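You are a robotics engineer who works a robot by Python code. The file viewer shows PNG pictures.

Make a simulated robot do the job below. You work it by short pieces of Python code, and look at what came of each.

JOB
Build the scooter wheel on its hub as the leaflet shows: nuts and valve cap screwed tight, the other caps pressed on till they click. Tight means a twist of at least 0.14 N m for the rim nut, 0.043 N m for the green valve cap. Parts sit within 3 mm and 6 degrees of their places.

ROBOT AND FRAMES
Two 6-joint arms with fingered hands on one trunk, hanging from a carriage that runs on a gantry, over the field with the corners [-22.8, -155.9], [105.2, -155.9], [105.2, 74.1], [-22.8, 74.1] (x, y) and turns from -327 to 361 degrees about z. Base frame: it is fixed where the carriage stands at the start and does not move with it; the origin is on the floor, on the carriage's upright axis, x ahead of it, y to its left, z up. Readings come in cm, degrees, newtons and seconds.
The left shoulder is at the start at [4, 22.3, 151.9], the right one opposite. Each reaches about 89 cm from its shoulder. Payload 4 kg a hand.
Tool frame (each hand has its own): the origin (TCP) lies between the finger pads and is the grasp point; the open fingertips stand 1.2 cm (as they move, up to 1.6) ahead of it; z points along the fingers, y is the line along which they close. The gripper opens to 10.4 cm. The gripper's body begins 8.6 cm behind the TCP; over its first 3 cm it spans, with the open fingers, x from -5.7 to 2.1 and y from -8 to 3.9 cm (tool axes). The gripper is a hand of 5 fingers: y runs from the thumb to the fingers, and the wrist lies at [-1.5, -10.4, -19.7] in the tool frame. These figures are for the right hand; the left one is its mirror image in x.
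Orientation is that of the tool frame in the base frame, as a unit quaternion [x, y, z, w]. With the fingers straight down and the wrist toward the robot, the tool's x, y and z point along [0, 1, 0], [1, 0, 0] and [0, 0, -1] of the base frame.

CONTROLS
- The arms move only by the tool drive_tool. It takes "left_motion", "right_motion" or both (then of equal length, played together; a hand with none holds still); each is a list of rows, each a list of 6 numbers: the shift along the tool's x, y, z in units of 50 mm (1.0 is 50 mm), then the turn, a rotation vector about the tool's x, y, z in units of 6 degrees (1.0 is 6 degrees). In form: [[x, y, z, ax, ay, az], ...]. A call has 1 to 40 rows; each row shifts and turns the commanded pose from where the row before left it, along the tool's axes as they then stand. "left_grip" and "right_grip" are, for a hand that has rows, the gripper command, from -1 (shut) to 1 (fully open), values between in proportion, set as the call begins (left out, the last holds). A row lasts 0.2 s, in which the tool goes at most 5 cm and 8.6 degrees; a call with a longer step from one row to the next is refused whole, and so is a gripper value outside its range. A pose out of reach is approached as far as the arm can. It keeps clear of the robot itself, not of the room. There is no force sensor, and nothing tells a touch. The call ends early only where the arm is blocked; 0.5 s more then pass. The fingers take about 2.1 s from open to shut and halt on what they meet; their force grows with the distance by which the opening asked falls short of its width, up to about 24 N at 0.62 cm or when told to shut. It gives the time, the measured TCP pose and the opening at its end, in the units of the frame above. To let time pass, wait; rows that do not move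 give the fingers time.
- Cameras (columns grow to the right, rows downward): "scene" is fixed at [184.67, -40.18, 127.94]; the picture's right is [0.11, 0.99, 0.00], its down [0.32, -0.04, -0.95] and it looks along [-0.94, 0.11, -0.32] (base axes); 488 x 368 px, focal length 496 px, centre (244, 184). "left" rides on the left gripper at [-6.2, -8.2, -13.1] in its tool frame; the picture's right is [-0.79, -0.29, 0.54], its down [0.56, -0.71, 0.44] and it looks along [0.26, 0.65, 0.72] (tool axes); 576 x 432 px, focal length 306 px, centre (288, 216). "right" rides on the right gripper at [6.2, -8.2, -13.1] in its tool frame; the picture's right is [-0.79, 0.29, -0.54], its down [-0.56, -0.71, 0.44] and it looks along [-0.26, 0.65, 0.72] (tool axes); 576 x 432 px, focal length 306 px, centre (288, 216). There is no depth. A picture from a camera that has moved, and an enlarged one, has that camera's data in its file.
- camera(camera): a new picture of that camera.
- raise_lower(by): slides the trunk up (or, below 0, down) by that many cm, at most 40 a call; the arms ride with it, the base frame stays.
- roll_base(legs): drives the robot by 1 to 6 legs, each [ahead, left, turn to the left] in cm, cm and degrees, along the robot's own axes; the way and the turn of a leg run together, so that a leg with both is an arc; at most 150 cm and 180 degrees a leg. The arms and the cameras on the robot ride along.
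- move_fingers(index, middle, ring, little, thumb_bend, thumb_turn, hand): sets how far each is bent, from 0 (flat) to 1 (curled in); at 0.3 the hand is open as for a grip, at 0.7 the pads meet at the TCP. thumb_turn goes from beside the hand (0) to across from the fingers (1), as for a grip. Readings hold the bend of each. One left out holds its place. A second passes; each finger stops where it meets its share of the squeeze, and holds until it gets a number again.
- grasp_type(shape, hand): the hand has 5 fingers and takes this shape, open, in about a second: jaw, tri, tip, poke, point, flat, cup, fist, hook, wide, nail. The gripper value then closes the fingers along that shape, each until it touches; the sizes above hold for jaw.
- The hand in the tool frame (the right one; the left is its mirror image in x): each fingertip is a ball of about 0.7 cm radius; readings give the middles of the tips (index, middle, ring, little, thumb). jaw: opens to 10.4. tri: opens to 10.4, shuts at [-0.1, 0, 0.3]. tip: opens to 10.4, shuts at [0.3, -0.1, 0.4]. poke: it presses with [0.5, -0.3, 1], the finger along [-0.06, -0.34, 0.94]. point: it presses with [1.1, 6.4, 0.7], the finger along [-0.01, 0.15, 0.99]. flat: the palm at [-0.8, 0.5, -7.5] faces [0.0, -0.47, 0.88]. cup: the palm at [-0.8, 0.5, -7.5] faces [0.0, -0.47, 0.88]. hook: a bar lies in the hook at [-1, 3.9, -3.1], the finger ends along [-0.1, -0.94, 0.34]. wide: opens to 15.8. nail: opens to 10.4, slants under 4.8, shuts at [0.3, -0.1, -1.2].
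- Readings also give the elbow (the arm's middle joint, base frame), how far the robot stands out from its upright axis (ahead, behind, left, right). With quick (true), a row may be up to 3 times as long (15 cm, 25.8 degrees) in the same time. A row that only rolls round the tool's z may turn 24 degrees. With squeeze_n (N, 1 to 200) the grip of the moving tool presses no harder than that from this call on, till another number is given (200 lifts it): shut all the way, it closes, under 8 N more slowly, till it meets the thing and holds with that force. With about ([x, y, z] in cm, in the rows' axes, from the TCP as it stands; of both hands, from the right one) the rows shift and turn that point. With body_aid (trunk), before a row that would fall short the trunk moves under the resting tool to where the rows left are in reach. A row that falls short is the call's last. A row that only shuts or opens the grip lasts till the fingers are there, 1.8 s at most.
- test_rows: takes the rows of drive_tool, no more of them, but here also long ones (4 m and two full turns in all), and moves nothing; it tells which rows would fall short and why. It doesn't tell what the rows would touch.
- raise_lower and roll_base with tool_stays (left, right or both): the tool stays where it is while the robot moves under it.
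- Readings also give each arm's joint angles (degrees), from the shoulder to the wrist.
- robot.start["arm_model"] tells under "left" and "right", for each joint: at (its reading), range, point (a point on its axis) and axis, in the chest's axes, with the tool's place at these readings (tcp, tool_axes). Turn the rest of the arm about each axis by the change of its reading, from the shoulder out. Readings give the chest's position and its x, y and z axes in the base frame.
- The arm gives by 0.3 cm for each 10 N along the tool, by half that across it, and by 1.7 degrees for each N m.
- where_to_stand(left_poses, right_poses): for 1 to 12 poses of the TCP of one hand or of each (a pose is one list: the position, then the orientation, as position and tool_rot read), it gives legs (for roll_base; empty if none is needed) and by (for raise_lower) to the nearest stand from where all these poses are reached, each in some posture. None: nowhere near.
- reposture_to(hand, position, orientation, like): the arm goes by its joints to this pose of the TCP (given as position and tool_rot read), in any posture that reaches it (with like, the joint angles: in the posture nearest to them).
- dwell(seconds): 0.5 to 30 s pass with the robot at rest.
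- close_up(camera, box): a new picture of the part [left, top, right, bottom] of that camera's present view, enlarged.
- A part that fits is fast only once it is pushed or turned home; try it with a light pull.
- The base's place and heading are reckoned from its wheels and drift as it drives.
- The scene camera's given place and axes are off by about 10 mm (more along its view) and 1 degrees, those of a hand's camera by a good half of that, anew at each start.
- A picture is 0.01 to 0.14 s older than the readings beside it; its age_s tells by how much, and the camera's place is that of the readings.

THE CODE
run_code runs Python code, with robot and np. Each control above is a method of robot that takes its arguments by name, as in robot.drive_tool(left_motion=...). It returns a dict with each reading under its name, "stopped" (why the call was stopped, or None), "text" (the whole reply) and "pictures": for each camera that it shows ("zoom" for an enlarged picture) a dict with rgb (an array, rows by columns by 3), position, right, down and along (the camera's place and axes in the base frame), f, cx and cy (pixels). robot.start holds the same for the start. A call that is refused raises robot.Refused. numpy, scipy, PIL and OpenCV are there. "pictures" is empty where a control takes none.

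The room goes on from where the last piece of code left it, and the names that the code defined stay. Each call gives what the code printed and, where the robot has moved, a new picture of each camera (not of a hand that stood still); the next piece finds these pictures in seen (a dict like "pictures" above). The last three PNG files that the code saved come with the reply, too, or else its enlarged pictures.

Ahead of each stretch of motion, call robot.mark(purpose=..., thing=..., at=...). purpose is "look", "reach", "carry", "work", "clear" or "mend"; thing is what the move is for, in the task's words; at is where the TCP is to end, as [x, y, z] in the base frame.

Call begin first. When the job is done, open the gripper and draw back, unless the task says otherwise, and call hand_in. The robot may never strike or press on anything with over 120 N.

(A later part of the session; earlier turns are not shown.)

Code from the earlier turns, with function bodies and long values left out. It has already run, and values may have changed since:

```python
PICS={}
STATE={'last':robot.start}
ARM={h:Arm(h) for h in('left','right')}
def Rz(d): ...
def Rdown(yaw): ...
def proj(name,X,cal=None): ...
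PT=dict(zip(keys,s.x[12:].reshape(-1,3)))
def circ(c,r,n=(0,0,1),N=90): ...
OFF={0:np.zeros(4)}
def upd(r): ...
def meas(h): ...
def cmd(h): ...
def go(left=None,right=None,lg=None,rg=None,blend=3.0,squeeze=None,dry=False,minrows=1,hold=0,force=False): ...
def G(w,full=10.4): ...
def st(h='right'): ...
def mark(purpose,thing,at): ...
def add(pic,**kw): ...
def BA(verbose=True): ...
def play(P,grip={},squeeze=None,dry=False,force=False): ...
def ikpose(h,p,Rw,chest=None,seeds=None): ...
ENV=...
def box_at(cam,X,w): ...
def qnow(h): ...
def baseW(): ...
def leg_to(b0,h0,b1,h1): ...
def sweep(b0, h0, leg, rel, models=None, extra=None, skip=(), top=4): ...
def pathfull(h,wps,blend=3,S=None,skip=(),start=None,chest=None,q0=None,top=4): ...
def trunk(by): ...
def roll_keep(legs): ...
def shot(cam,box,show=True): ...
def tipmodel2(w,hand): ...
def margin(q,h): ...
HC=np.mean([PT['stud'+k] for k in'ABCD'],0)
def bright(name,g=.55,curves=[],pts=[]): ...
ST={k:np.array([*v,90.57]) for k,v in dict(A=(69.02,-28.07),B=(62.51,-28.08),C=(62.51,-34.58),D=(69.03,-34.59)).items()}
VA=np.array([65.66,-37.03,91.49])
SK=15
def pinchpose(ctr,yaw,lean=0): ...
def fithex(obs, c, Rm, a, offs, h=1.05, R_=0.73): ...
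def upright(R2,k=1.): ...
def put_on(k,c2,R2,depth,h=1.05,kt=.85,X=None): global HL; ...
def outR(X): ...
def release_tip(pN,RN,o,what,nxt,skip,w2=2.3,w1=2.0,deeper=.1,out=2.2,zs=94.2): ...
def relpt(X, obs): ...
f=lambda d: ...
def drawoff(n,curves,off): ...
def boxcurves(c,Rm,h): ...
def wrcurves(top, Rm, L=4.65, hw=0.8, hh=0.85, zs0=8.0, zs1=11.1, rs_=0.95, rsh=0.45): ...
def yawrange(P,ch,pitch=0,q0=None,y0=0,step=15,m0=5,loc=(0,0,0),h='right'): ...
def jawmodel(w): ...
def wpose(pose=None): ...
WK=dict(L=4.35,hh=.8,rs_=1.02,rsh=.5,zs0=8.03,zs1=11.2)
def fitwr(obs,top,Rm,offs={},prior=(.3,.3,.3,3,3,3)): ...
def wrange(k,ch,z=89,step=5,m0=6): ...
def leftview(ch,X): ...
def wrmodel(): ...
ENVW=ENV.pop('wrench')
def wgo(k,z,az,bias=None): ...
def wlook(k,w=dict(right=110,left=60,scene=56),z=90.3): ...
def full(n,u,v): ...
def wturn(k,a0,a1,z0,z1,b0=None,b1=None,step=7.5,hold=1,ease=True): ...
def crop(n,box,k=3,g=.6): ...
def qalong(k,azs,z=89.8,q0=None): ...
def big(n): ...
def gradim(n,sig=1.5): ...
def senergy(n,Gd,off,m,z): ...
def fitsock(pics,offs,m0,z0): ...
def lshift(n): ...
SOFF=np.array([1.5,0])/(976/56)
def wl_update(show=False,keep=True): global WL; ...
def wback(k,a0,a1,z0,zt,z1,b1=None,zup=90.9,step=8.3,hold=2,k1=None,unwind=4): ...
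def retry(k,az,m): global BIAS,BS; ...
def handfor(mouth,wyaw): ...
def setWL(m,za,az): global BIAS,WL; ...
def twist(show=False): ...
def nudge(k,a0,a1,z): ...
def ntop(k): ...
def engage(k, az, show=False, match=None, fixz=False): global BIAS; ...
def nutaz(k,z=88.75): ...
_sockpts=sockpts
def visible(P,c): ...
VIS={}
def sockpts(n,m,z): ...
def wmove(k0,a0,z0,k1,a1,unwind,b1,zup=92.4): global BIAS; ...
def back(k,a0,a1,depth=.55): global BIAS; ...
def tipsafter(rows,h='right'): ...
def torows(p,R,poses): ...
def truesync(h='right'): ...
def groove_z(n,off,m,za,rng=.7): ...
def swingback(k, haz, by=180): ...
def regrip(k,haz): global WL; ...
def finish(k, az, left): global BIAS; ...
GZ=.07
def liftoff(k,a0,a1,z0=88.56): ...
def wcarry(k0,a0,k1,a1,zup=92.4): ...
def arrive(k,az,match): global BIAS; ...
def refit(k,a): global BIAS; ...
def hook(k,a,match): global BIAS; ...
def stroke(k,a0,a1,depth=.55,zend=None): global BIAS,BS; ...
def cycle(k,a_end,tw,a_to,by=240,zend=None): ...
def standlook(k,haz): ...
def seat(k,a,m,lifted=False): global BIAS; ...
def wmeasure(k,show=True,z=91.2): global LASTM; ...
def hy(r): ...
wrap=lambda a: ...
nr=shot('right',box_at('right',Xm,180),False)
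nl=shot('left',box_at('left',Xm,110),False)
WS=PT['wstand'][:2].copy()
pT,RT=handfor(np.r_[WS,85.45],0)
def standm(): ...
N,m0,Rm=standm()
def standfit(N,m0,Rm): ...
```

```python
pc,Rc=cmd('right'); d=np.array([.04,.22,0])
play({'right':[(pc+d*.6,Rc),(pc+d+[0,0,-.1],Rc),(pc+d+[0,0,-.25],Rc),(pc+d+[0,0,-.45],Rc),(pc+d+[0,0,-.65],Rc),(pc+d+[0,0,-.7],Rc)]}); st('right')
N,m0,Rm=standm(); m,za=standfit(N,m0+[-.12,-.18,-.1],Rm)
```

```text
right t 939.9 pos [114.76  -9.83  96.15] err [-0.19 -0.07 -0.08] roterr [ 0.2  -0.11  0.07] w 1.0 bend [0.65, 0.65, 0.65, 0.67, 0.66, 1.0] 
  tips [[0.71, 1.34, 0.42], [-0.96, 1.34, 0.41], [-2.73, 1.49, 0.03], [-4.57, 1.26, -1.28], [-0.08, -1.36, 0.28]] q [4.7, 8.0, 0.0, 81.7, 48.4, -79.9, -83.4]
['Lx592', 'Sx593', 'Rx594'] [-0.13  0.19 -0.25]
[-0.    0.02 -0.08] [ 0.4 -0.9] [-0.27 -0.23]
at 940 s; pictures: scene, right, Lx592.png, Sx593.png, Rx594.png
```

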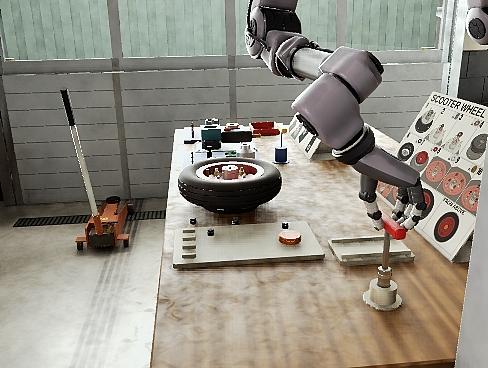

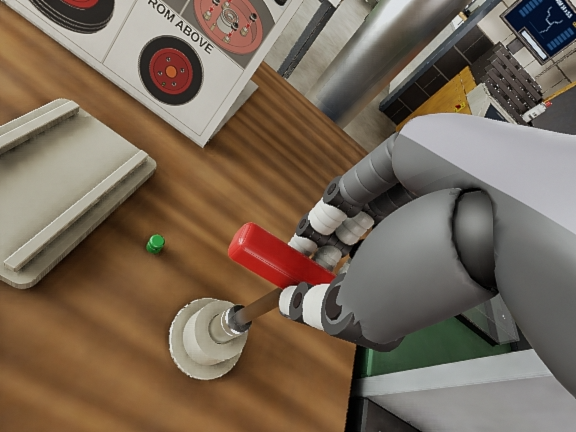

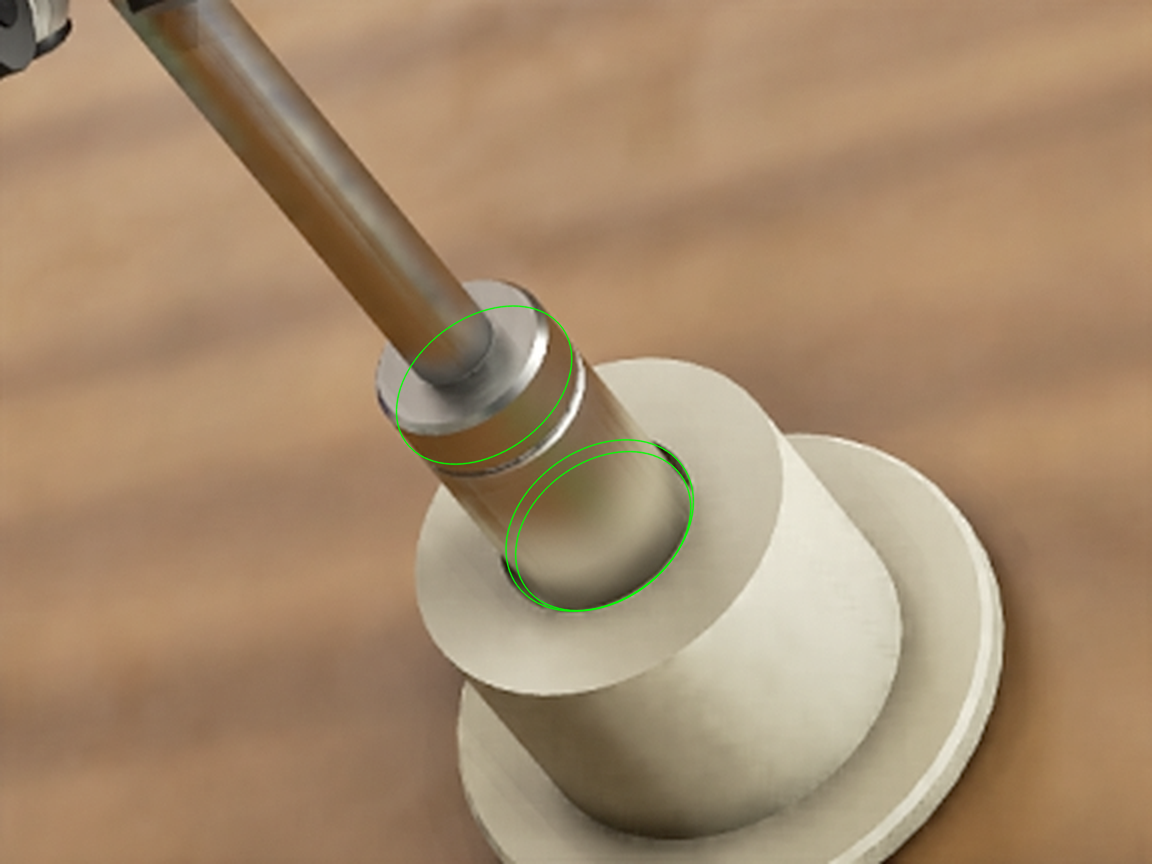

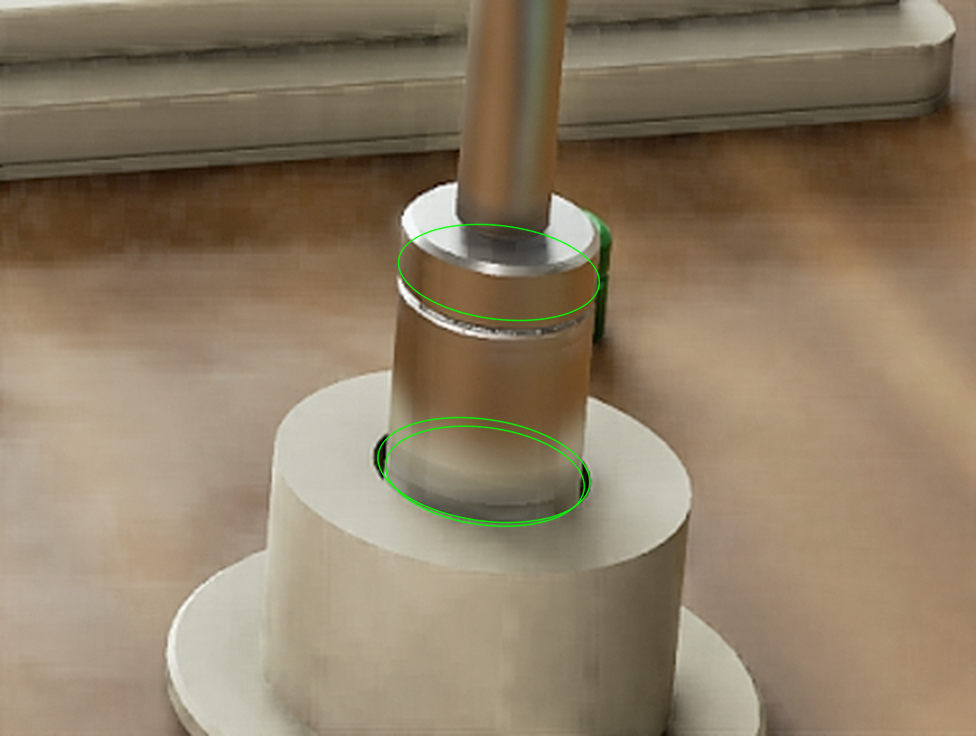

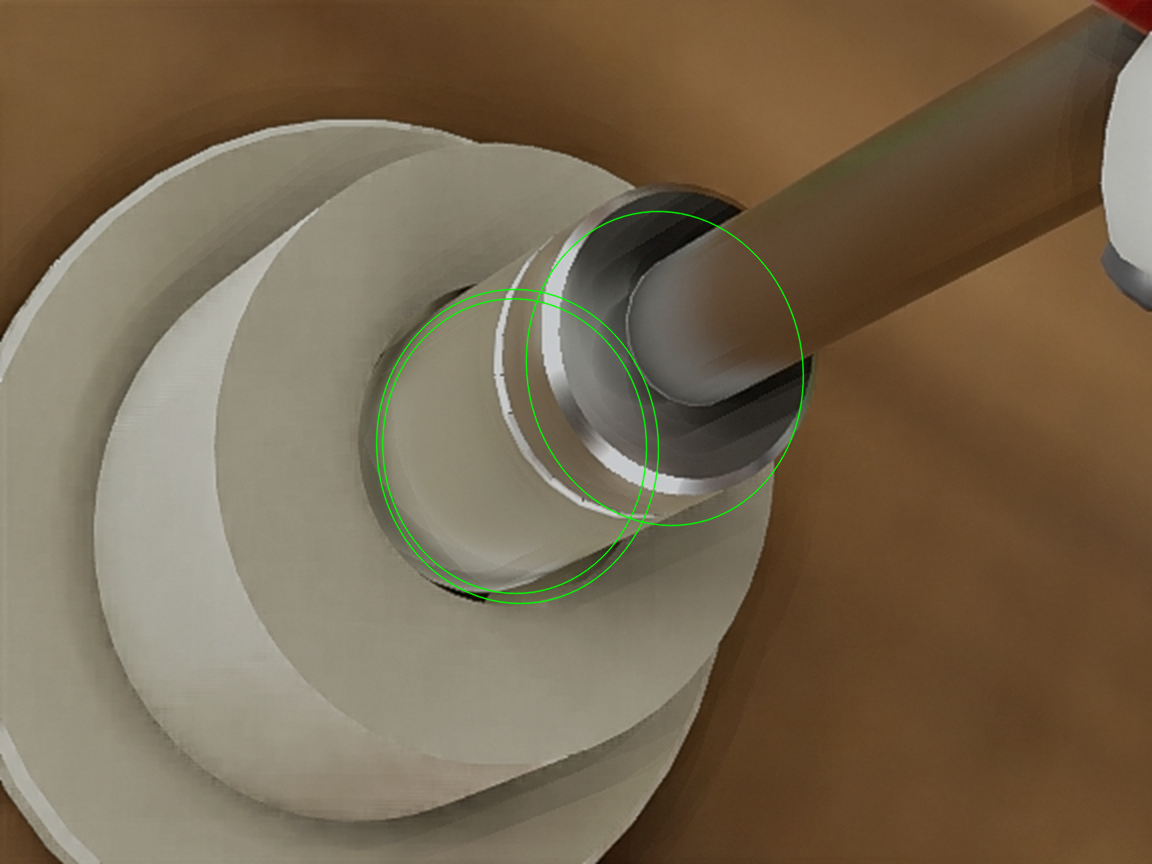

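```python
pc,Rc=cmd('right'); go(right=[(pc+[0,0,-2.25],Rc,.6)],hold=1); st('right')
top,Rm=wpose(meas('right')); print(top, top-Rm[:,2]*11.28)
ns=shot('scene',box_at('scene',np.r_[WS,89],150),False); bright(ns,.8)
import math
print(SK)
```

```text
right t 941.0 pos [114.98  -9.88  94.01] err [ 0.03 -0.12  0.03] roterr [ 0.2  -0.11  0.07] w 1.07 bend [0.66, 0.65, 0.66, 0.67, 0.66, 1.0] 
  tips [[0.71, 1.34, 0.42], [-0.96, 1.34, 0.41], [-2.65, 1.44, -0.17], [-4.57, 1.26, -1.28], [-0.06, -1.43, 0.33]] q [6.1, 7.6, 0.0, 75.9, 48.6, -77.0, -86.9]
[115.36  -9.74  93.81] [115.38  -9.7   82.53]
15
at 941 s; pictures: scene, right, Sx595.png
```

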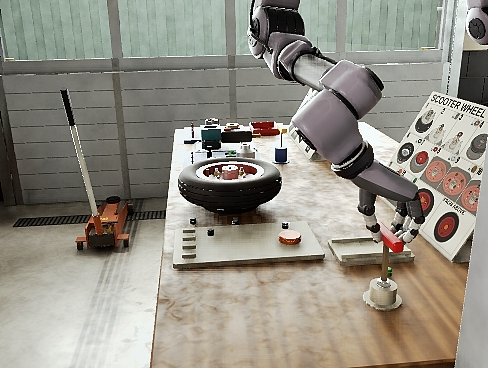

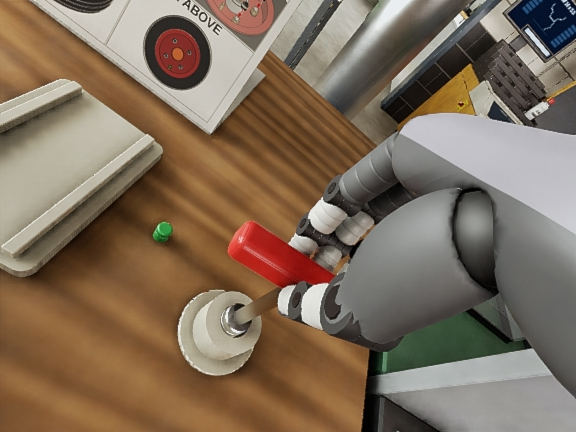

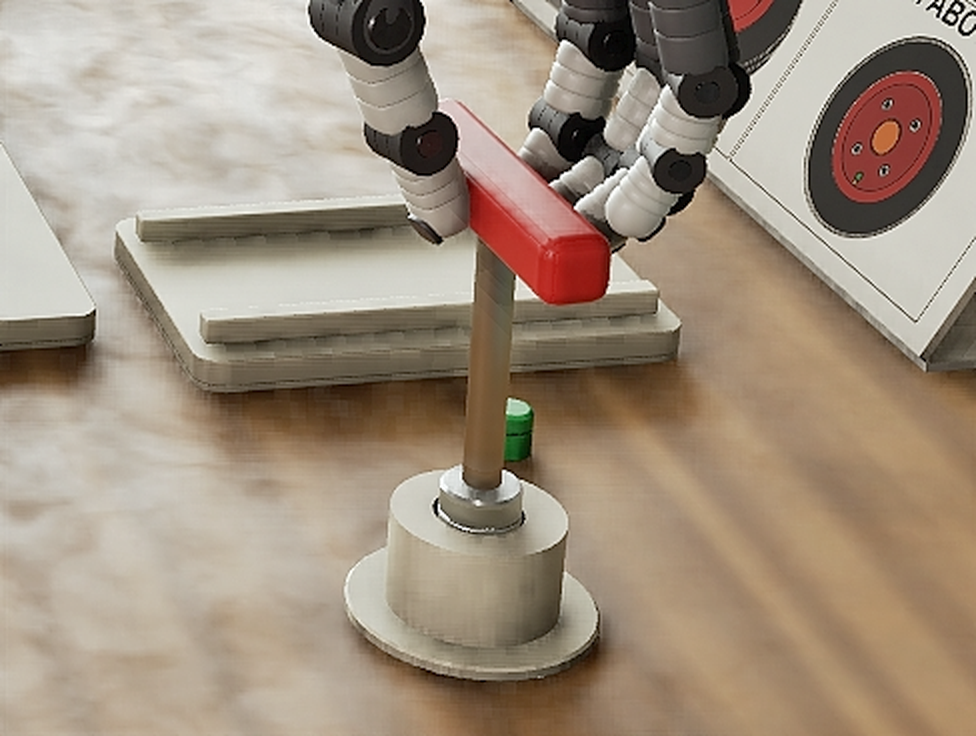

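```python
CAP={k:PT[n].copy() for k,n in(('cap1','cap1t'),('cap2','cap2'),('cap3','cap3'),('cap4','cap4'))}; print(CAP,PT['oranget'],VA,ST,HC)
def needs():
    L={}
    L['cap1']=[pinchpose(CAP['cap1']-[0,0,.45],y) for y in(0,-30,30,60,90)]
    L['cap4']=[pinchpose(CAP['cap4']-[0,0,.45],y) for y in(0,30,60,90)]
    L['cap2']=[pinchpose(CAP['cap2']-[0,0,.45],90,11)]
    L['cap3']=[pinchpose(CAP['cap3']-[0,0,.45],51,7)]
    L['orange']=[pinchpose(PT['oranget']-[0,0,.45],y) for y in(0,45,90)]
    L['green']=[pinchpose(PT['green']-[0,0,.45],y) for y in(0,30,60,90)]
    for k,y in(('A',-45),('B',45),('C',-60),('D',64)): L[k]=[pinchpose(ST[k]+[0,0,.2],y)]
    return L
NE=needs()
def rate(ch):
    out={}
    for k,Ps in NE.items():
        ms=[]
        for p,R_ in Ps:
            e,q=ikpose('right',p,R_,ch); ms.append(round(margin(q,'right')) if e<.05 else -99)
        out[k]=ms
    return out,yawrange(np.r_[VA[:2],91.9],ch,step=10)
import time; t=time.time()
for ch in [(46.4,3.2,151,0),(46.4,3.2,157.8,0),(41.8,6.7,151,0),(58,10,151,0),(62,8,151,0),(62,3,151,-15),(58,3,148,0),(66,10,151,-20),(66,10,157.8,-20)]:
    print(ch,rate(ch))
print(time.time()-t)
```

```text
{'cap1': array([ 85.48, -20.84,  84.26]), 'cap2': array([ 80.57, -31.5 ,  83.25]), 'cap3': array([ 77.48, -41.14,  83.25]), 'cap4': array([ 86.82, -37.39,  84.21])} [ 91.81 -21.06  84.25] [ 65.66 -37.03  91.49] {'A': array([ 69.01, -28.08,  90.57]), 'B': array([ 62.5 , -28.09,  90.57]), 'C': array([ 62.5 , -34.59,  90.57]), 'D': array([ 69.01, -34.59,  90.57])} [ 65.77 -31.32  90.57]
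(46.4, 3.2, 151, 0) ({'cap1': [10, -4, 27, 45, 42], 'cap4': [17, 26, 38, -99], 'cap2': [32], 'cap3': [43], 'orange': [14, 36, 28], 'green': [-99, -99, -99, -99], 'A': [4], 'B': [14], 'C': [24], 'D': [28]}, [-140, 140])
(46.4, 3.2, 157.8, 0) ({'cap1': [3, 8, 16, 36, 15], 'cap4': [1, 21, -99, -99], 'cap2': [-99], 'cap3': [-99], 'orange': [2, 25, -99], 'green': [-99, -99, -99, -99], 'A': [14], 'B': [18], 'C': [30], 'D': [35]}, [-160, 160])
(41.8, 6.7, 151, 0) ({'cap1': [19, 10, 28, 45, 31], 'cap4': [16, 28, -99, -99], 'cap2': [-99], 'cap3': [21], 'orange': [18, 35, -99], 'green': [-99, -99, -99, -99], 'A': [22], 'B': [18], 'C': [31], 'D': [35]}, [-140, 140])
(58, 10, 151, 0) ({'cap1': [12, 20, 20, 38, 46], 'cap4': [6, 17, 43, 26], 'cap2': [38], 'cap3': [37], 'orange': [16, 32, 43], 'green': [-8, 2, 22, 9], 'A': [12], 'B': [-99], 'C': [6], 'D': [10]}, None)
(62, 8, 151, 0) ({'cap1': [8, 14, 18, 35, 46], 'cap4': [3, 13, 38, 41], 'cap2': [42], 'cap3': [38], 'orange': [14, 30, 45], 'green': [-16, -8, 14, 26], 'A': [7], 'B': [-99], 'C': [2], 'D': [5]}, None)
(62, 3, 151, -15) ({'cap1': [-16, -22, 14, 34, 33], 'cap4': [19, 32, 53, 32], 'cap2': [27], 'cap3': [48], 'orange': [-16, 20, 28], 'green': [-99, -99, -32, -99], 'A': [2], 'B': [6], 'C': [11], 'D': [22]}, [-140, 150])
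(58, 3, 148, 0) ({'cap1': [2, -14, 26, 40, 43], 'cap4': [15, 18, 37, 44], 'cap2': [39], 'cap3': [29], 'orange': [4, 38, 40], 'green': [-32, -22, -4, 14], 'A': [2], 'B': [-99], 'C': [4], 'D': [1]}, None)
(66, 10, 151, -20) ({'cap1': [14, -2, 35, 50, 30], 'cap4': [20, 36, 43, 24], 'cap2': [25], 'cap3': [38], 'orange': [8, 44, 30], 'green': [-99, -38, -20, 2], 'A': [15], 'B': [7], 'C': [12], 'D': [27]}, None)
(66, 10, 157.8, -20) ({'cap1': [6, 9, 27, 49, 37], 'cap4': [12, 32, -99, -99], 'cap2': [-99], 'cap3': [-99], 'orange': [7, 39, 20], 'green': [-8, -22, -99, -99], 'A': [17], 'B': [20], 'C': [20], 'D': [39]}, None)
6.841658592224121
at 941 s; pictures: none, as the robot has not moved
```

```python
NE['green']=[pinchpose(PT['green']-[0,0,.45],y,l) for y,l in((0,0),(30,0),(45,0),(60,0))]
for ch in [(46.4,6,151,0),(46.4,6,153,0),(48,8,151,0),(50,8,151,0),(50,10,151,0),(50,8,151,5),(46.4,6,143,0),(48,8,143,0),(50,8,145,0),(50,10,145,0),(50,8,145,5),(48,8,145,8),(48,8,151,8)]:
    print(ch,rate(ch))
```

```text
(46.4, 6, 151, 0) ({'cap1': [19, 4, 27, 45, 42], 'cap4': [16, 26, 31, -99], 'cap2': [25], 'cap3': [35], 'orange': [19, 36, 24], 'green': [-99, -99, -99, -99], 'A': [20], 'B': [13], 'C': [24], 'D': [28]}, [-140, 140])
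(46.4, 6, 153, 0) ({'cap1': [14, 8, 24, 43, 38], 'cap4': [12, 25, 19, -99], 'cap2': [6], 'cap3': [25], 'orange': [15, 33, 8], 'green': [-99, -99, -99, -99], 'A': [20], 'B': [14], 'C': [25], 'D': [31]}, [-150, 150])
(48, 8, 151, 0) ({'cap1': [18, 14, 26, 44, 42], 'cap4': [14, 25, 29, -99], 'cap2': [24], 'cap3': [32], 'orange': [19, 36, 28], 'green': [-99, -99, -99, -99], 'A': [27], 'B': [8], 'C': [21], 'D': [25]}, None)
(50, 8, 151, 0) ({'cap1': [17, 10, 26, 43, 42], 'cap4': [13, 24, 35, -99], 'cap2': [31], 'cap3': [35], 'orange': [19, 36, 35], 'green': [-5, 10, 7, -99], 'A': [24], 'B': [5], 'C': [18], 'D': [22]}, None)
(50, 10, 151, 0) ({'cap1': [17, 20, 25, 43, 42], 'cap4': [13, 24, 28, -99], 'cap2': [25], 'cap3': [28], 'orange': [19, 36, 32], 'green': [-2, 13, 8, -99], 'A': [24], 'B': [2], 'C': [17], 'D': [23]}, None)
(50, 8, 151, 5) ({'cap1': [17, 20, 21, 38, 47], 'cap4': [10, 18, 38, 6], 'cap2': [36], 'cap3': [36], 'orange': [19, 32, 41], 'green': [7, 13, 20, 8], 'A': [21], 'B': [-2], 'C': [14], 'D': [14]}, None)
(46.4, 6, 143, 0) ({'cap1': [16, -4, 40, 53, 34], 'cap4': [29, 31, 49, 32], 'cap2': [28], 'cap3': [40], 'orange': [16, 47, 33], 'green': [-13, -1, 13, 20], 'A': [10], 'B': [-99], 'C': [18], 'D': [1]}, None)
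(48, 8, 143, 0) ({'cap1': [26, 2, 38, 51, 35], 'cap4': [27, 28, 48, 32], 'cap2': [29], 'cap3': [40], 'orange': [28, 46, 33], 'green': [-14, -1, 14, 28], 'A': [23], 'B': [-99], 'C': [14], 'D': [8]}, None)
(50, 8, 145, 0) ({'cap1': [26, 4, 34, 48, 38], 'cap4': [23, 25, 47, 34], 'cap2': [31], 'cap3': [39], 'orange': [28, 43, 35], 'green': [-16, -4, 11, 25], 'A': [21], 'B': [-99], 'C': [12], 'D': [8]}, None)
(50, 10, 145, 0) ({'cap1': [29, 14, 33, 47, 38], 'cap4': [21, 25, 48, 31], 'cap2': [31], 'cap3': [42], 'orange': [31, 42, 35], 'green': [-10, 4, 17, 30], 'A': [20], 'B': [-99], 'C': [11], 'D': [5]}, None)
(50, 8, 145, 5) ({'cap1': [28, 14, 29, 41, 44], 'cap4': [18, 17, 39, 40], 'cap2': [38], 'cap3': [32], 'orange': [31, 38, 40], 'green': [-8, 8, 20, 32], 'A': [16], 'B': [-99], 'C': [7], 'D': [-99]}, None)
(48, 8, 145, 8) ({'cap1': [29, 22, 27, 38, 47], 'cap4': [17, 15, 37, 38], 'cap2': [40], 'cap3': [31], 'orange': [31, 35, 42], 'green': [2, 16, 28, 35], 'A': [17], 'B': [-99], 'C': [8], 'D': [-99]}, None)
(48, 8, 151, 8) ({'cap1': [17, 26, 20, 36, 49], 'cap4': [8, 16, 35, -99], 'cap2': [33], 'cap3': [33], 'orange': [19, 30, 38], 'green': [4, 13, 16, -99], 'A': [21], 'B': [-3], 'C': [14], 'D': [14]}, None)
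at 941 s; pictures: none, as the robot has not moved
```

```python
for k,y in (('B',45),('D',64)):
    print(k,ikpose('right',*pinchpose(ST[k]+[0,0,.2],y),(50,8,151,0)))
print(ARM['right'].rng)
for y in range(-150,151,30): print(y,ikpose('right',np.r_[VA[:2],91.9],Rdown(y),(50,8,151,0)),ikpose('right',np.r_[VA[:2],91.9],Rdown(y),(46.4,6,151,0)))
for y in (0,30,45,60): print(y,ikpose('right',*pinchpose(PT['green']-[0,0,.45],y),(50,8,151,0)),ikpose('right',*pinchpose(PT['green']-[0,0,.45],y),(47,7,149,2)))
```

```text
B (0.0, array([-59.,  40., 113.,  63., -13., -45.]))
D (0.0, array([-44.,  55., 100., 105., -31., -83.]))
[[ -66.  170.]
 [ -23.  147.]
 [   2.  144.]
 [-164.  164.]
 [-115.  115.]
 [-172.  172.]]
-150 (0.0, array([ -23.,   19.,  100.,    1., -110.,  153.])) (0.0, array([ -17.,   14.,   97.,   -4., -112.,  150.]))
-120 (0.0, array([-30.,  15., 103., -17., -94., 127.])) (0.0, array([-24.,  10., 100., -21., -97., 124.]))
-90 (0.0, array([-39.,  15., 106., -26., -73., 108.])) (0.0, array([-33.,  10., 104., -29., -76., 104.]))
-60 (0.0, array([-48.,  21., 106., -29., -50.,  95.])) (0.0, array([-42.,  16., 106., -29., -54.,  88.]))
-30 (0.0, array([-55.,  31., 102., -33., -26.,  87.])) (0.0, array([-48.,  25., 105., -24., -32.,  71.]))
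0 (np.float64(0.23), array([-57.,  40.,  97., -25.,  -5.,  64.])) (0.0, array([-51.,  35., 105.,   3., -16.,  32.]))
30 (0.0, array([-58.,  57., 107.,  81.,  -8., -47.])) (0.0, array([-51.,  50., 108.,  64., -17., -36.]))
60 (0.0, array([-50.,  62., 100., 110., -32., -94.])) (0.0, array([-43.,  56., 102.,  96., -37., -82.]))
90 (0.0, array([ -38.,   57.,   96.,   97.,  -59., -108.])) (0.0, array([ -31.,   51.,   97.,   90.,  -65., -102.]))
120 (0.0, array([ -28.,   48.,   96.,   79.,  -85., -124.])) (0.0, array([ -21.,   43.,   95.,   74.,  -91., -122.]))
150 (0.0, array([ -22.,   38.,   97.,   57., -104., -146.])) (0.0, array([ -15.,   33.,   95.,   52., -110., -146.]))
0 (0.0, array([ 27., -10.,  17., -80., -19.,  89.])) (0.0, array([ 30., -10.,  16., -73., -21.,  84.]))
30 (0.0, array([ 26.,  -9.,  32.,   5., -19., -18.])) (0.0, array([ 30.,  -8.,  31.,   3., -21., -14.]))
45 (0.0, array([ 31.,  -6.,  29.,  32., -28., -52.])) (0.0, array([ 35.,  -5.,  27.,  30., -28., -49.]))
60 (np.float64(0.97), array([ 32.,  -3.,  31.,  39., -39., -69.])) (np.float64(1.42), array([ 39.,  -2.,  23.,  41., -37., -69.]))
at 941 s; pictures: none, as the robot has not moved
```

```python
ENV['wrench']=ENVW
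S2b,S2h=np.array([45.5,5.5,152.0]),0.
b0,h0=baseW(); C0=Rz(h0); dz=S2b[2]-b0[2]
Y1=20
pN,RN=pinchpose(CAP['cap1']+[0,0,-.47],Y1); pA=pN+[0,0,10.0]
relp=pA-S2b; pT=b0+C0@relp; RT=C0@RN; print(pT)
pc,Rc=cmd('right')
Wr=[(pc+[0,0,4],Rc,2.5),(pT,RT,4)]
Q=pathfull('right',Wr,[1.5,1],jawmodel(4.6),top=5); print(Q[-1])
leg=leg_to(b0,h0,S2b,S2h); pl,Rl=cmd('left')
rel={'right':(relp,RN,Q[-1]),'left':(C0.T@(pl-b0),C0.T@Rl,qnow('left'))}
print(leg,sweep(b0,h0,leg,rel,{'right':tipmodel2(10.4,'right')},top=6))
print(sweep(S2b,0,[0.01,0,0.01],rel,{'right':tipmodel2(10.4,'right')},top=4))
```

```text
[115.35 -15.36 100.  ]
right rows 13 ikerr 0 qmin [-15.   2.  77.   7. -81. -86.] qmax [  6.  10. 103.  48. -47.  -6.] [(1.07, 'thumb', 'wrench'), (1.21, 'index', 'wrench'), (1.29, 'middle', 'wrench'), (3.24, 'ring', 'wrench')]
[-15.48   1.93 102.91   7.08 -46.81  -6.38]
[-23.34, 8.8, -15.11] [(5.08, 'right', 'index', 'wrench'), (7.26, 'right', 'thumb', 'wrench'), (8.95, 'right', 'thumb', 'tyre'), (8.97, 'right', 'curl', 'wrench'), (11.24, 'left', 'thumb', 'leaflet'), (11.36, 'right', 'thumb', 'red')]
[(4.56, 'right', 'thumb', 'tyre'), (5.37, 'left', 'thumb', 'leaflet'), (8.14, 'right', 'thumb', 'red'), (9.07, 'right', 'index', 'orange')]
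at 941 s; pictures: none, as the robot has not moved
```

```python
mark('clear','wrench',pT)
play({'right':[(pc,Rc)]*4},{'right':G(4.6)},squeeze=200)
go(right=Wr,blend=[1.5,1]); st('right')
ns=shot('scene',box_at('scene',np.r_[WS,90],170),False); bright(ns,.8)
```

```text
right t 946.2 pos [115.21 -15.43 100.  ] err [-0.14 -0.06  0.  ] roterr [ 0.22  0.26 -0.09] w 4.58 bend [0.52, 0.52, 0.52, 0.53, 0.53, 1.0] 
  tips [[0.84, 3.06, 0.46], [-1.0, 3.03, 0.42], [-2.88, 3.09, -0.07], [-4.9, 3.03, -1.21], [-0.01, -3.1, 0.19]] q [-15.3, 2.1, 0.0, 102.9, 7.3, -47.1, -6.3]
at 946 s; pictures: scene, right, Sx596.png
```

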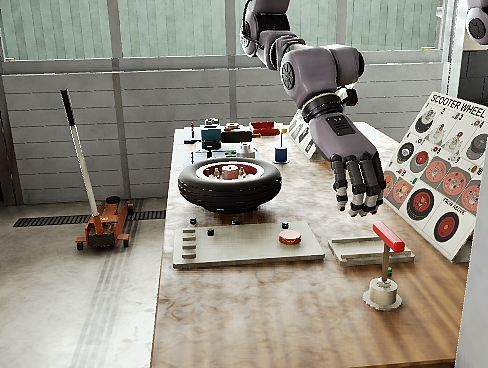

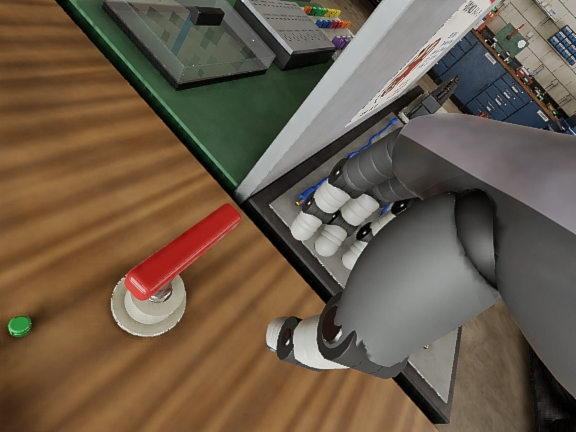

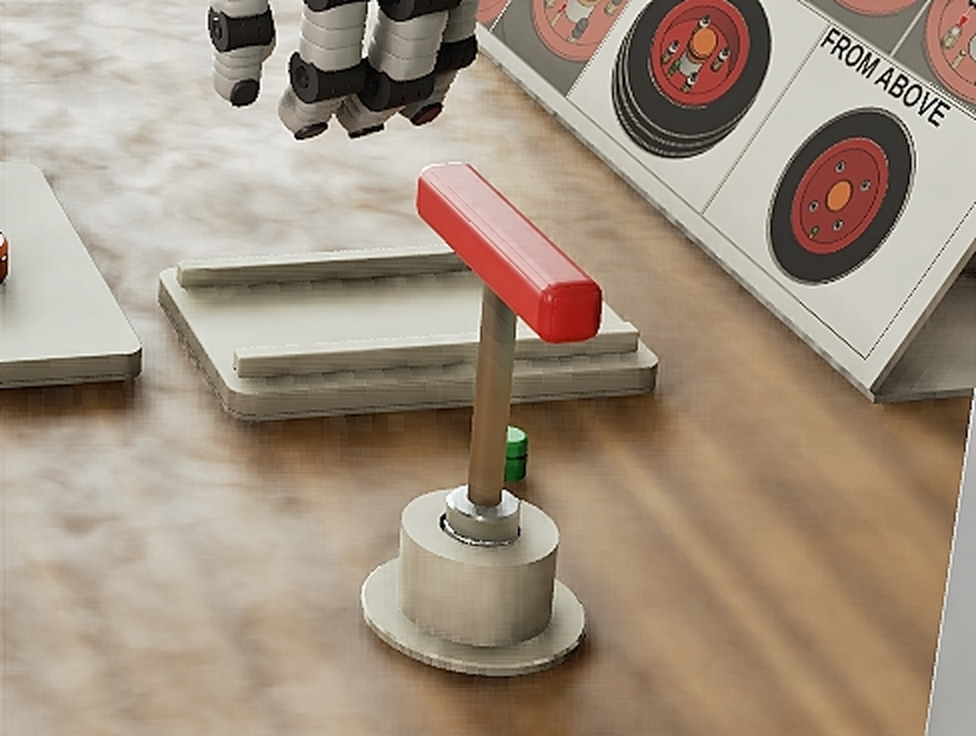

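```python
n1=shot('scene',[370,140,488,250],False); bright(n1,1.0)
print([ (n,PICS[n]['cam']) for n in PICS if not n[1:2]=='x'][:60])
```

```text
[('s1', 'scene'), ('s2', 'scene'), ('s3', 'scene'), ('s4', 'scene'), ('r1', 'right'), ('r2', 'right'), ('r3', 'right'), ('r4', 'right'), ('r5', 'right'), ('s5', 'scene'), ('s6', 'scene'), ('r6', 'right'), ('s7', 'scene'), ('l0', 'left'), ('sc0', 'scene'), ('R1', 'right'), ('L1', 'left'), ('a1', 'right'), ('a2', 'right'), ('a3', 'right'), ('h1', 'right'), ('b1', 'right'), ('b2', 'scene'), ('b3', 'scene'), ('c1', 'right'), ('c2', 'scene'), ('d1', 'right'), ('d2', 'scene'), ('d3', 'right'), ('d4', 'right'), ('d2o', 'scene'), ('e1', 'right'), ('e2', 'right'), ('f1', 'right'), ('f2', 'scene'), ('f3', 'right'), ('f4', 'right'), ('f5', 'right'), ('g1', 'right'), ('g2', 'scene'), ('g3', 'right'), ('h2', 'scene'), ('h3', 'right'), ('h4', 'right'), ('h2b', 'scene'), ('i1', 'right'), ('i2', 'scene'), ('H1', 'right'), ('S1', 'scene'), ('H2', 'right'), ('S2', 'scene'), ('H3', 'right'), ('S3', 'scene'), ('H4', 'right'), ('S4', 'scene'), ('H5', 'right'), ('S5', 'scene'), ('x1', 'scene'), ('H6', 'right'), ('S6', 'scene')]
at 946 s; pictures: Sx597.png
```

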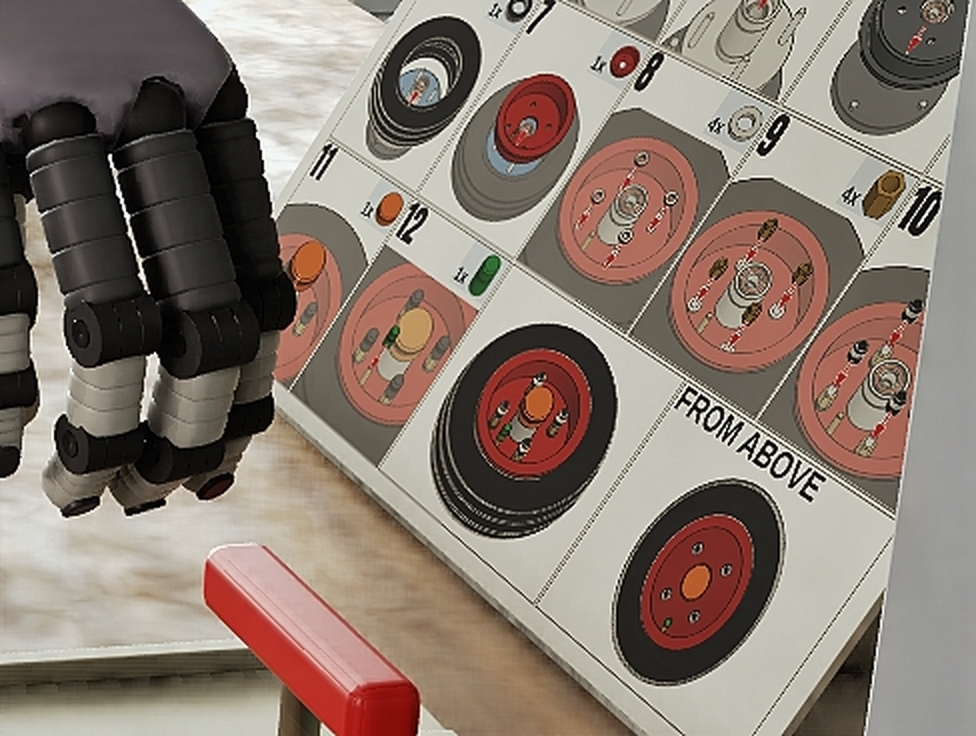

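```python
mark('reach','black cap',pN)
r=upd(robot.grasp_type(shape='tip',hand='right'))
r=roll_keep([leg]); print(r['stopped'])
trunk(round(152-STATE['last']['chest position'][2],1)); truesync('right'); st('right'); print(baseW())
nr=shot('right',[0,150,400,432],False); nl=shot('left',box_at('left',[72,-29,88],300),False)
for n in(nr,nl):
    bright(n,.75,[circ(ST[k],.37,(0,0,1)) for k in 'ABCD']+[circ(CAP[k],.65,(0,0,1)) for k in CAP]+[circ(PT['oranget'],2.3,(0,0,1))])
    print(n,{k:proj(n,X).round().tolist() for k,X in {**ST,**CAP,'o':PT['oranget']}.items()})
```

```text
base [45.13, 5.67, -0.2] chest [45.13, 5.52, 157.92]
None
trunk [45.23, 5.59, 152.09] [-69.3, 10.7]
true - tracked [ 0.03 -0.   -0.  ] [0.1  0.17 0.18]
right t 950.5 pos [ 85.24 -21.28  94.12] err [-0.01 -0.01  0.02] roterr [-0.08 -0.   -0.09] w 9.98 bend [0.31, 0.93, 0.95, 0.96, 0.3, 0.98] 
  tips [[1.09, 5.76, 0.29], [-0.96, -0.43, -4.72], [-2.57, -0.71, -5.46], [-4.2, -0.99, -6.23], [-0.04, -5.95, 0.28]] q [-15.3, 2.0, 0.0, 102.9, 7.3, -47.2, -6.5]
(array([ 45.19,   5.59, 152.09]), np.float64(-0.21389572309088287))
Rx598 {'A': [713.0, 2299.0], 'B': [55.0, 5945.0], 'C': [1176.0, 5248.0], 'D': [1201.0, 2406.0], 'cap1': [643.0, 534.0], 'cap2': [881.0, 946.0], 'cap3': [1147.0, 1276.0], 'cap4': [1105.0, 791.0], 'o': [744.0, 363.0]}
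Lx599 {'A': [600.0, 381.0], 'B': [719.0, 311.0], 'C': [671.0, 271.0], 'D': [563.0, 337.0], 'cap1': [412.0, 689.0], 'cap2': [460.0, 553.0], 'cap3': [470.0, 455.0], 'cap4': [350.0, 544.0], 'o': [312.0, 739.0]}
at 950 s; pictures: scene, right, left, Rx598.png, Lx599.png
```

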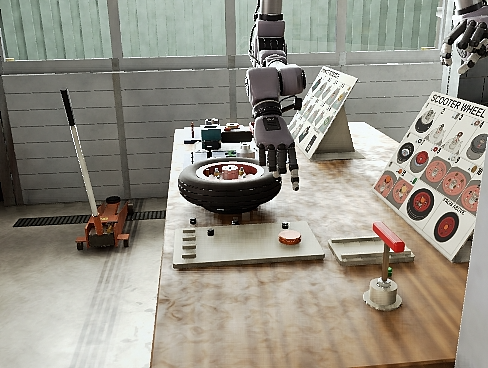

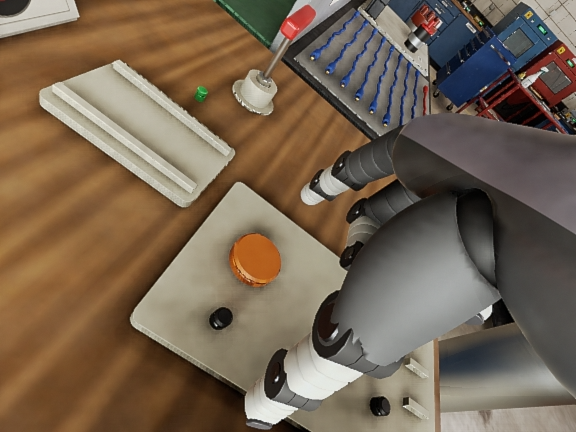

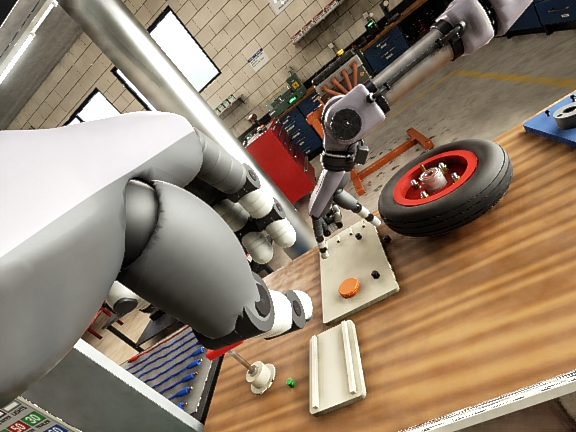

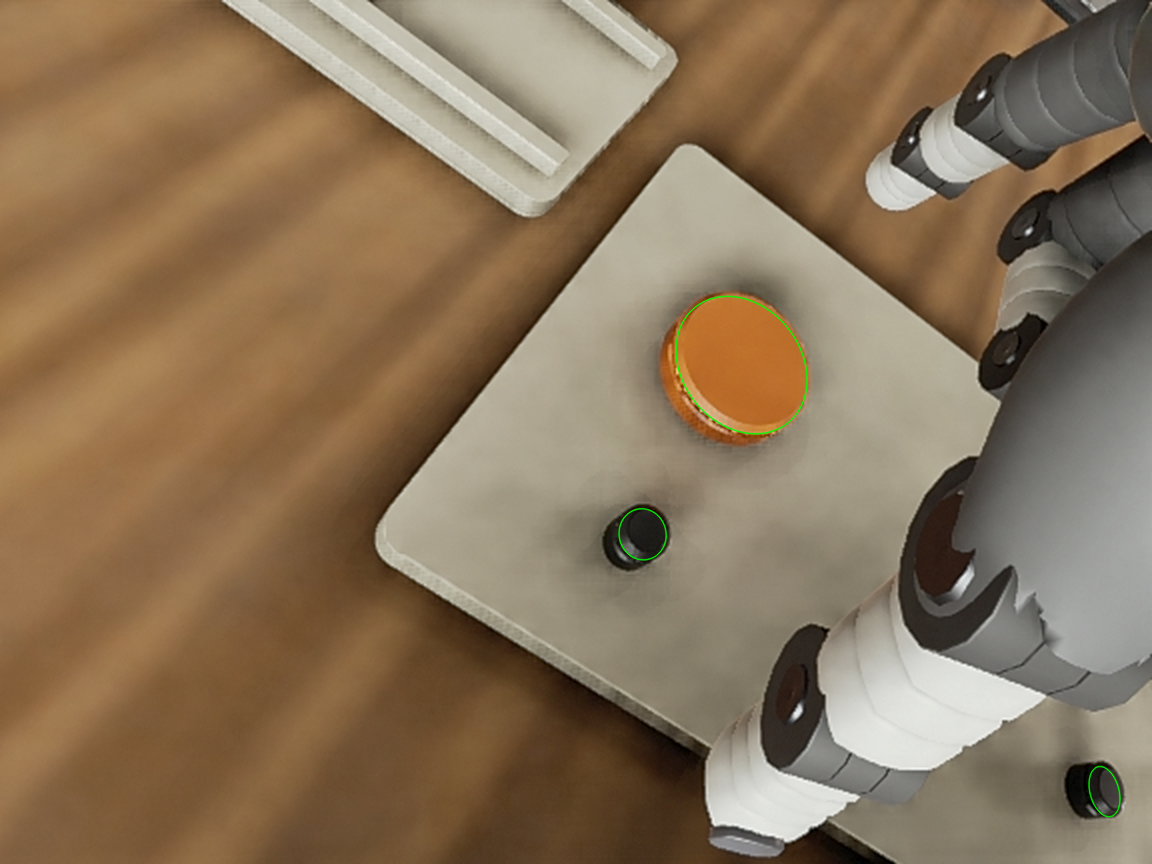

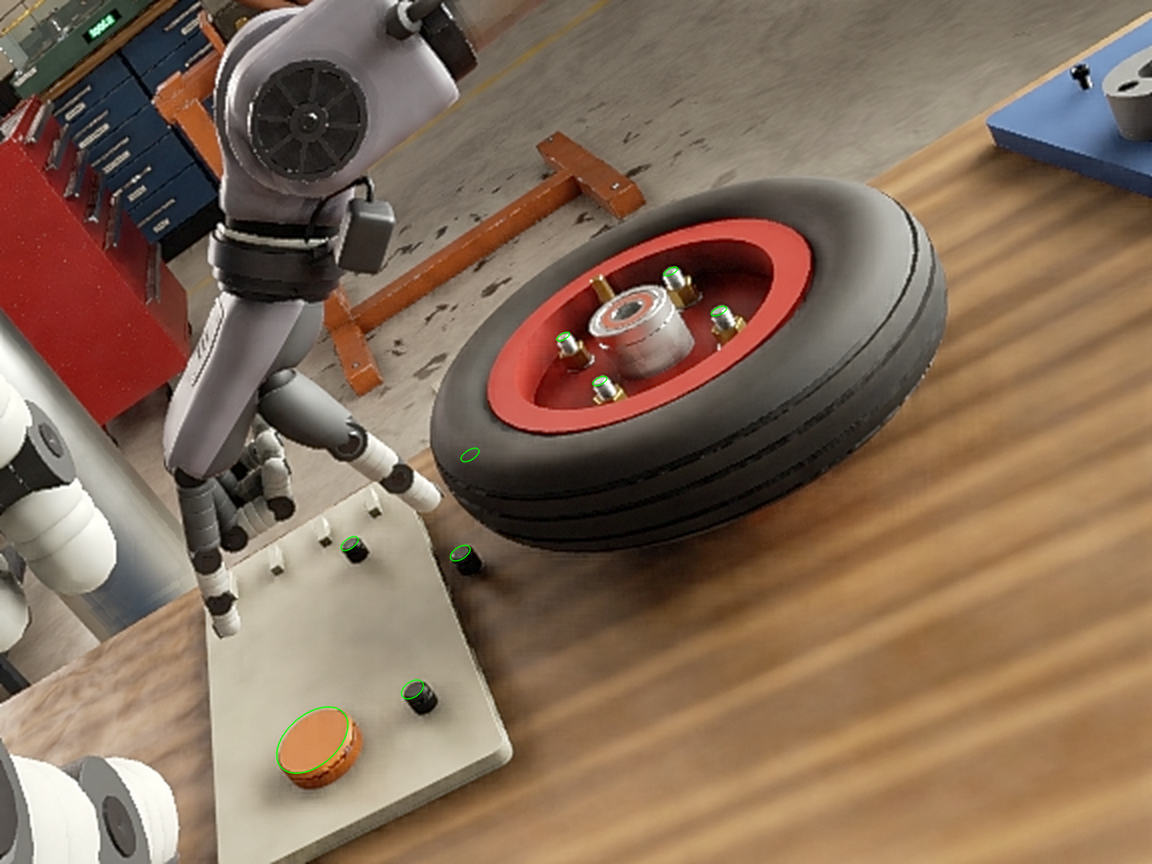

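```python
add(nr,cap1t=(646,531),oranget=(746,361),cap4=(1106,790))
nl2=shot('left',box_at('left',np.r_[HC[:2],90.3],70),False); bright(nl2,.75,[circ(ST[k],.37,(0,0,1)) for k in 'ABCD'])
nr2=shot('right',box_at('right',CAP['cap1']-[0,0,.6],48),False); bright(nr2,.45,[circ(CAP['cap1'],.5,(0,0,1))])
nl3=shot('left',box_at('left',CAP['cap1']-[0,0,.6],40),False); bright(nl3,.45,[circ(CAP['cap1'],.5,(0,0,1))])
print(nl2,{k:proj(nl2,X).round().tolist() for k,X in ST.items()},proj(nr2,CAP['cap1']),proj(nl3,CAP['cap1']))
```

```text
Lx600 {'A': [366.0, 682.0], 'B': [877.0, 382.0], 'C': [670.0, 213.0], 'D': [209.0, 492.0]} [654.46 369.2 ] [472.91 417.92]
at 950 s; pictures: Lx600.png, Rx601.png, Lx602.png
```

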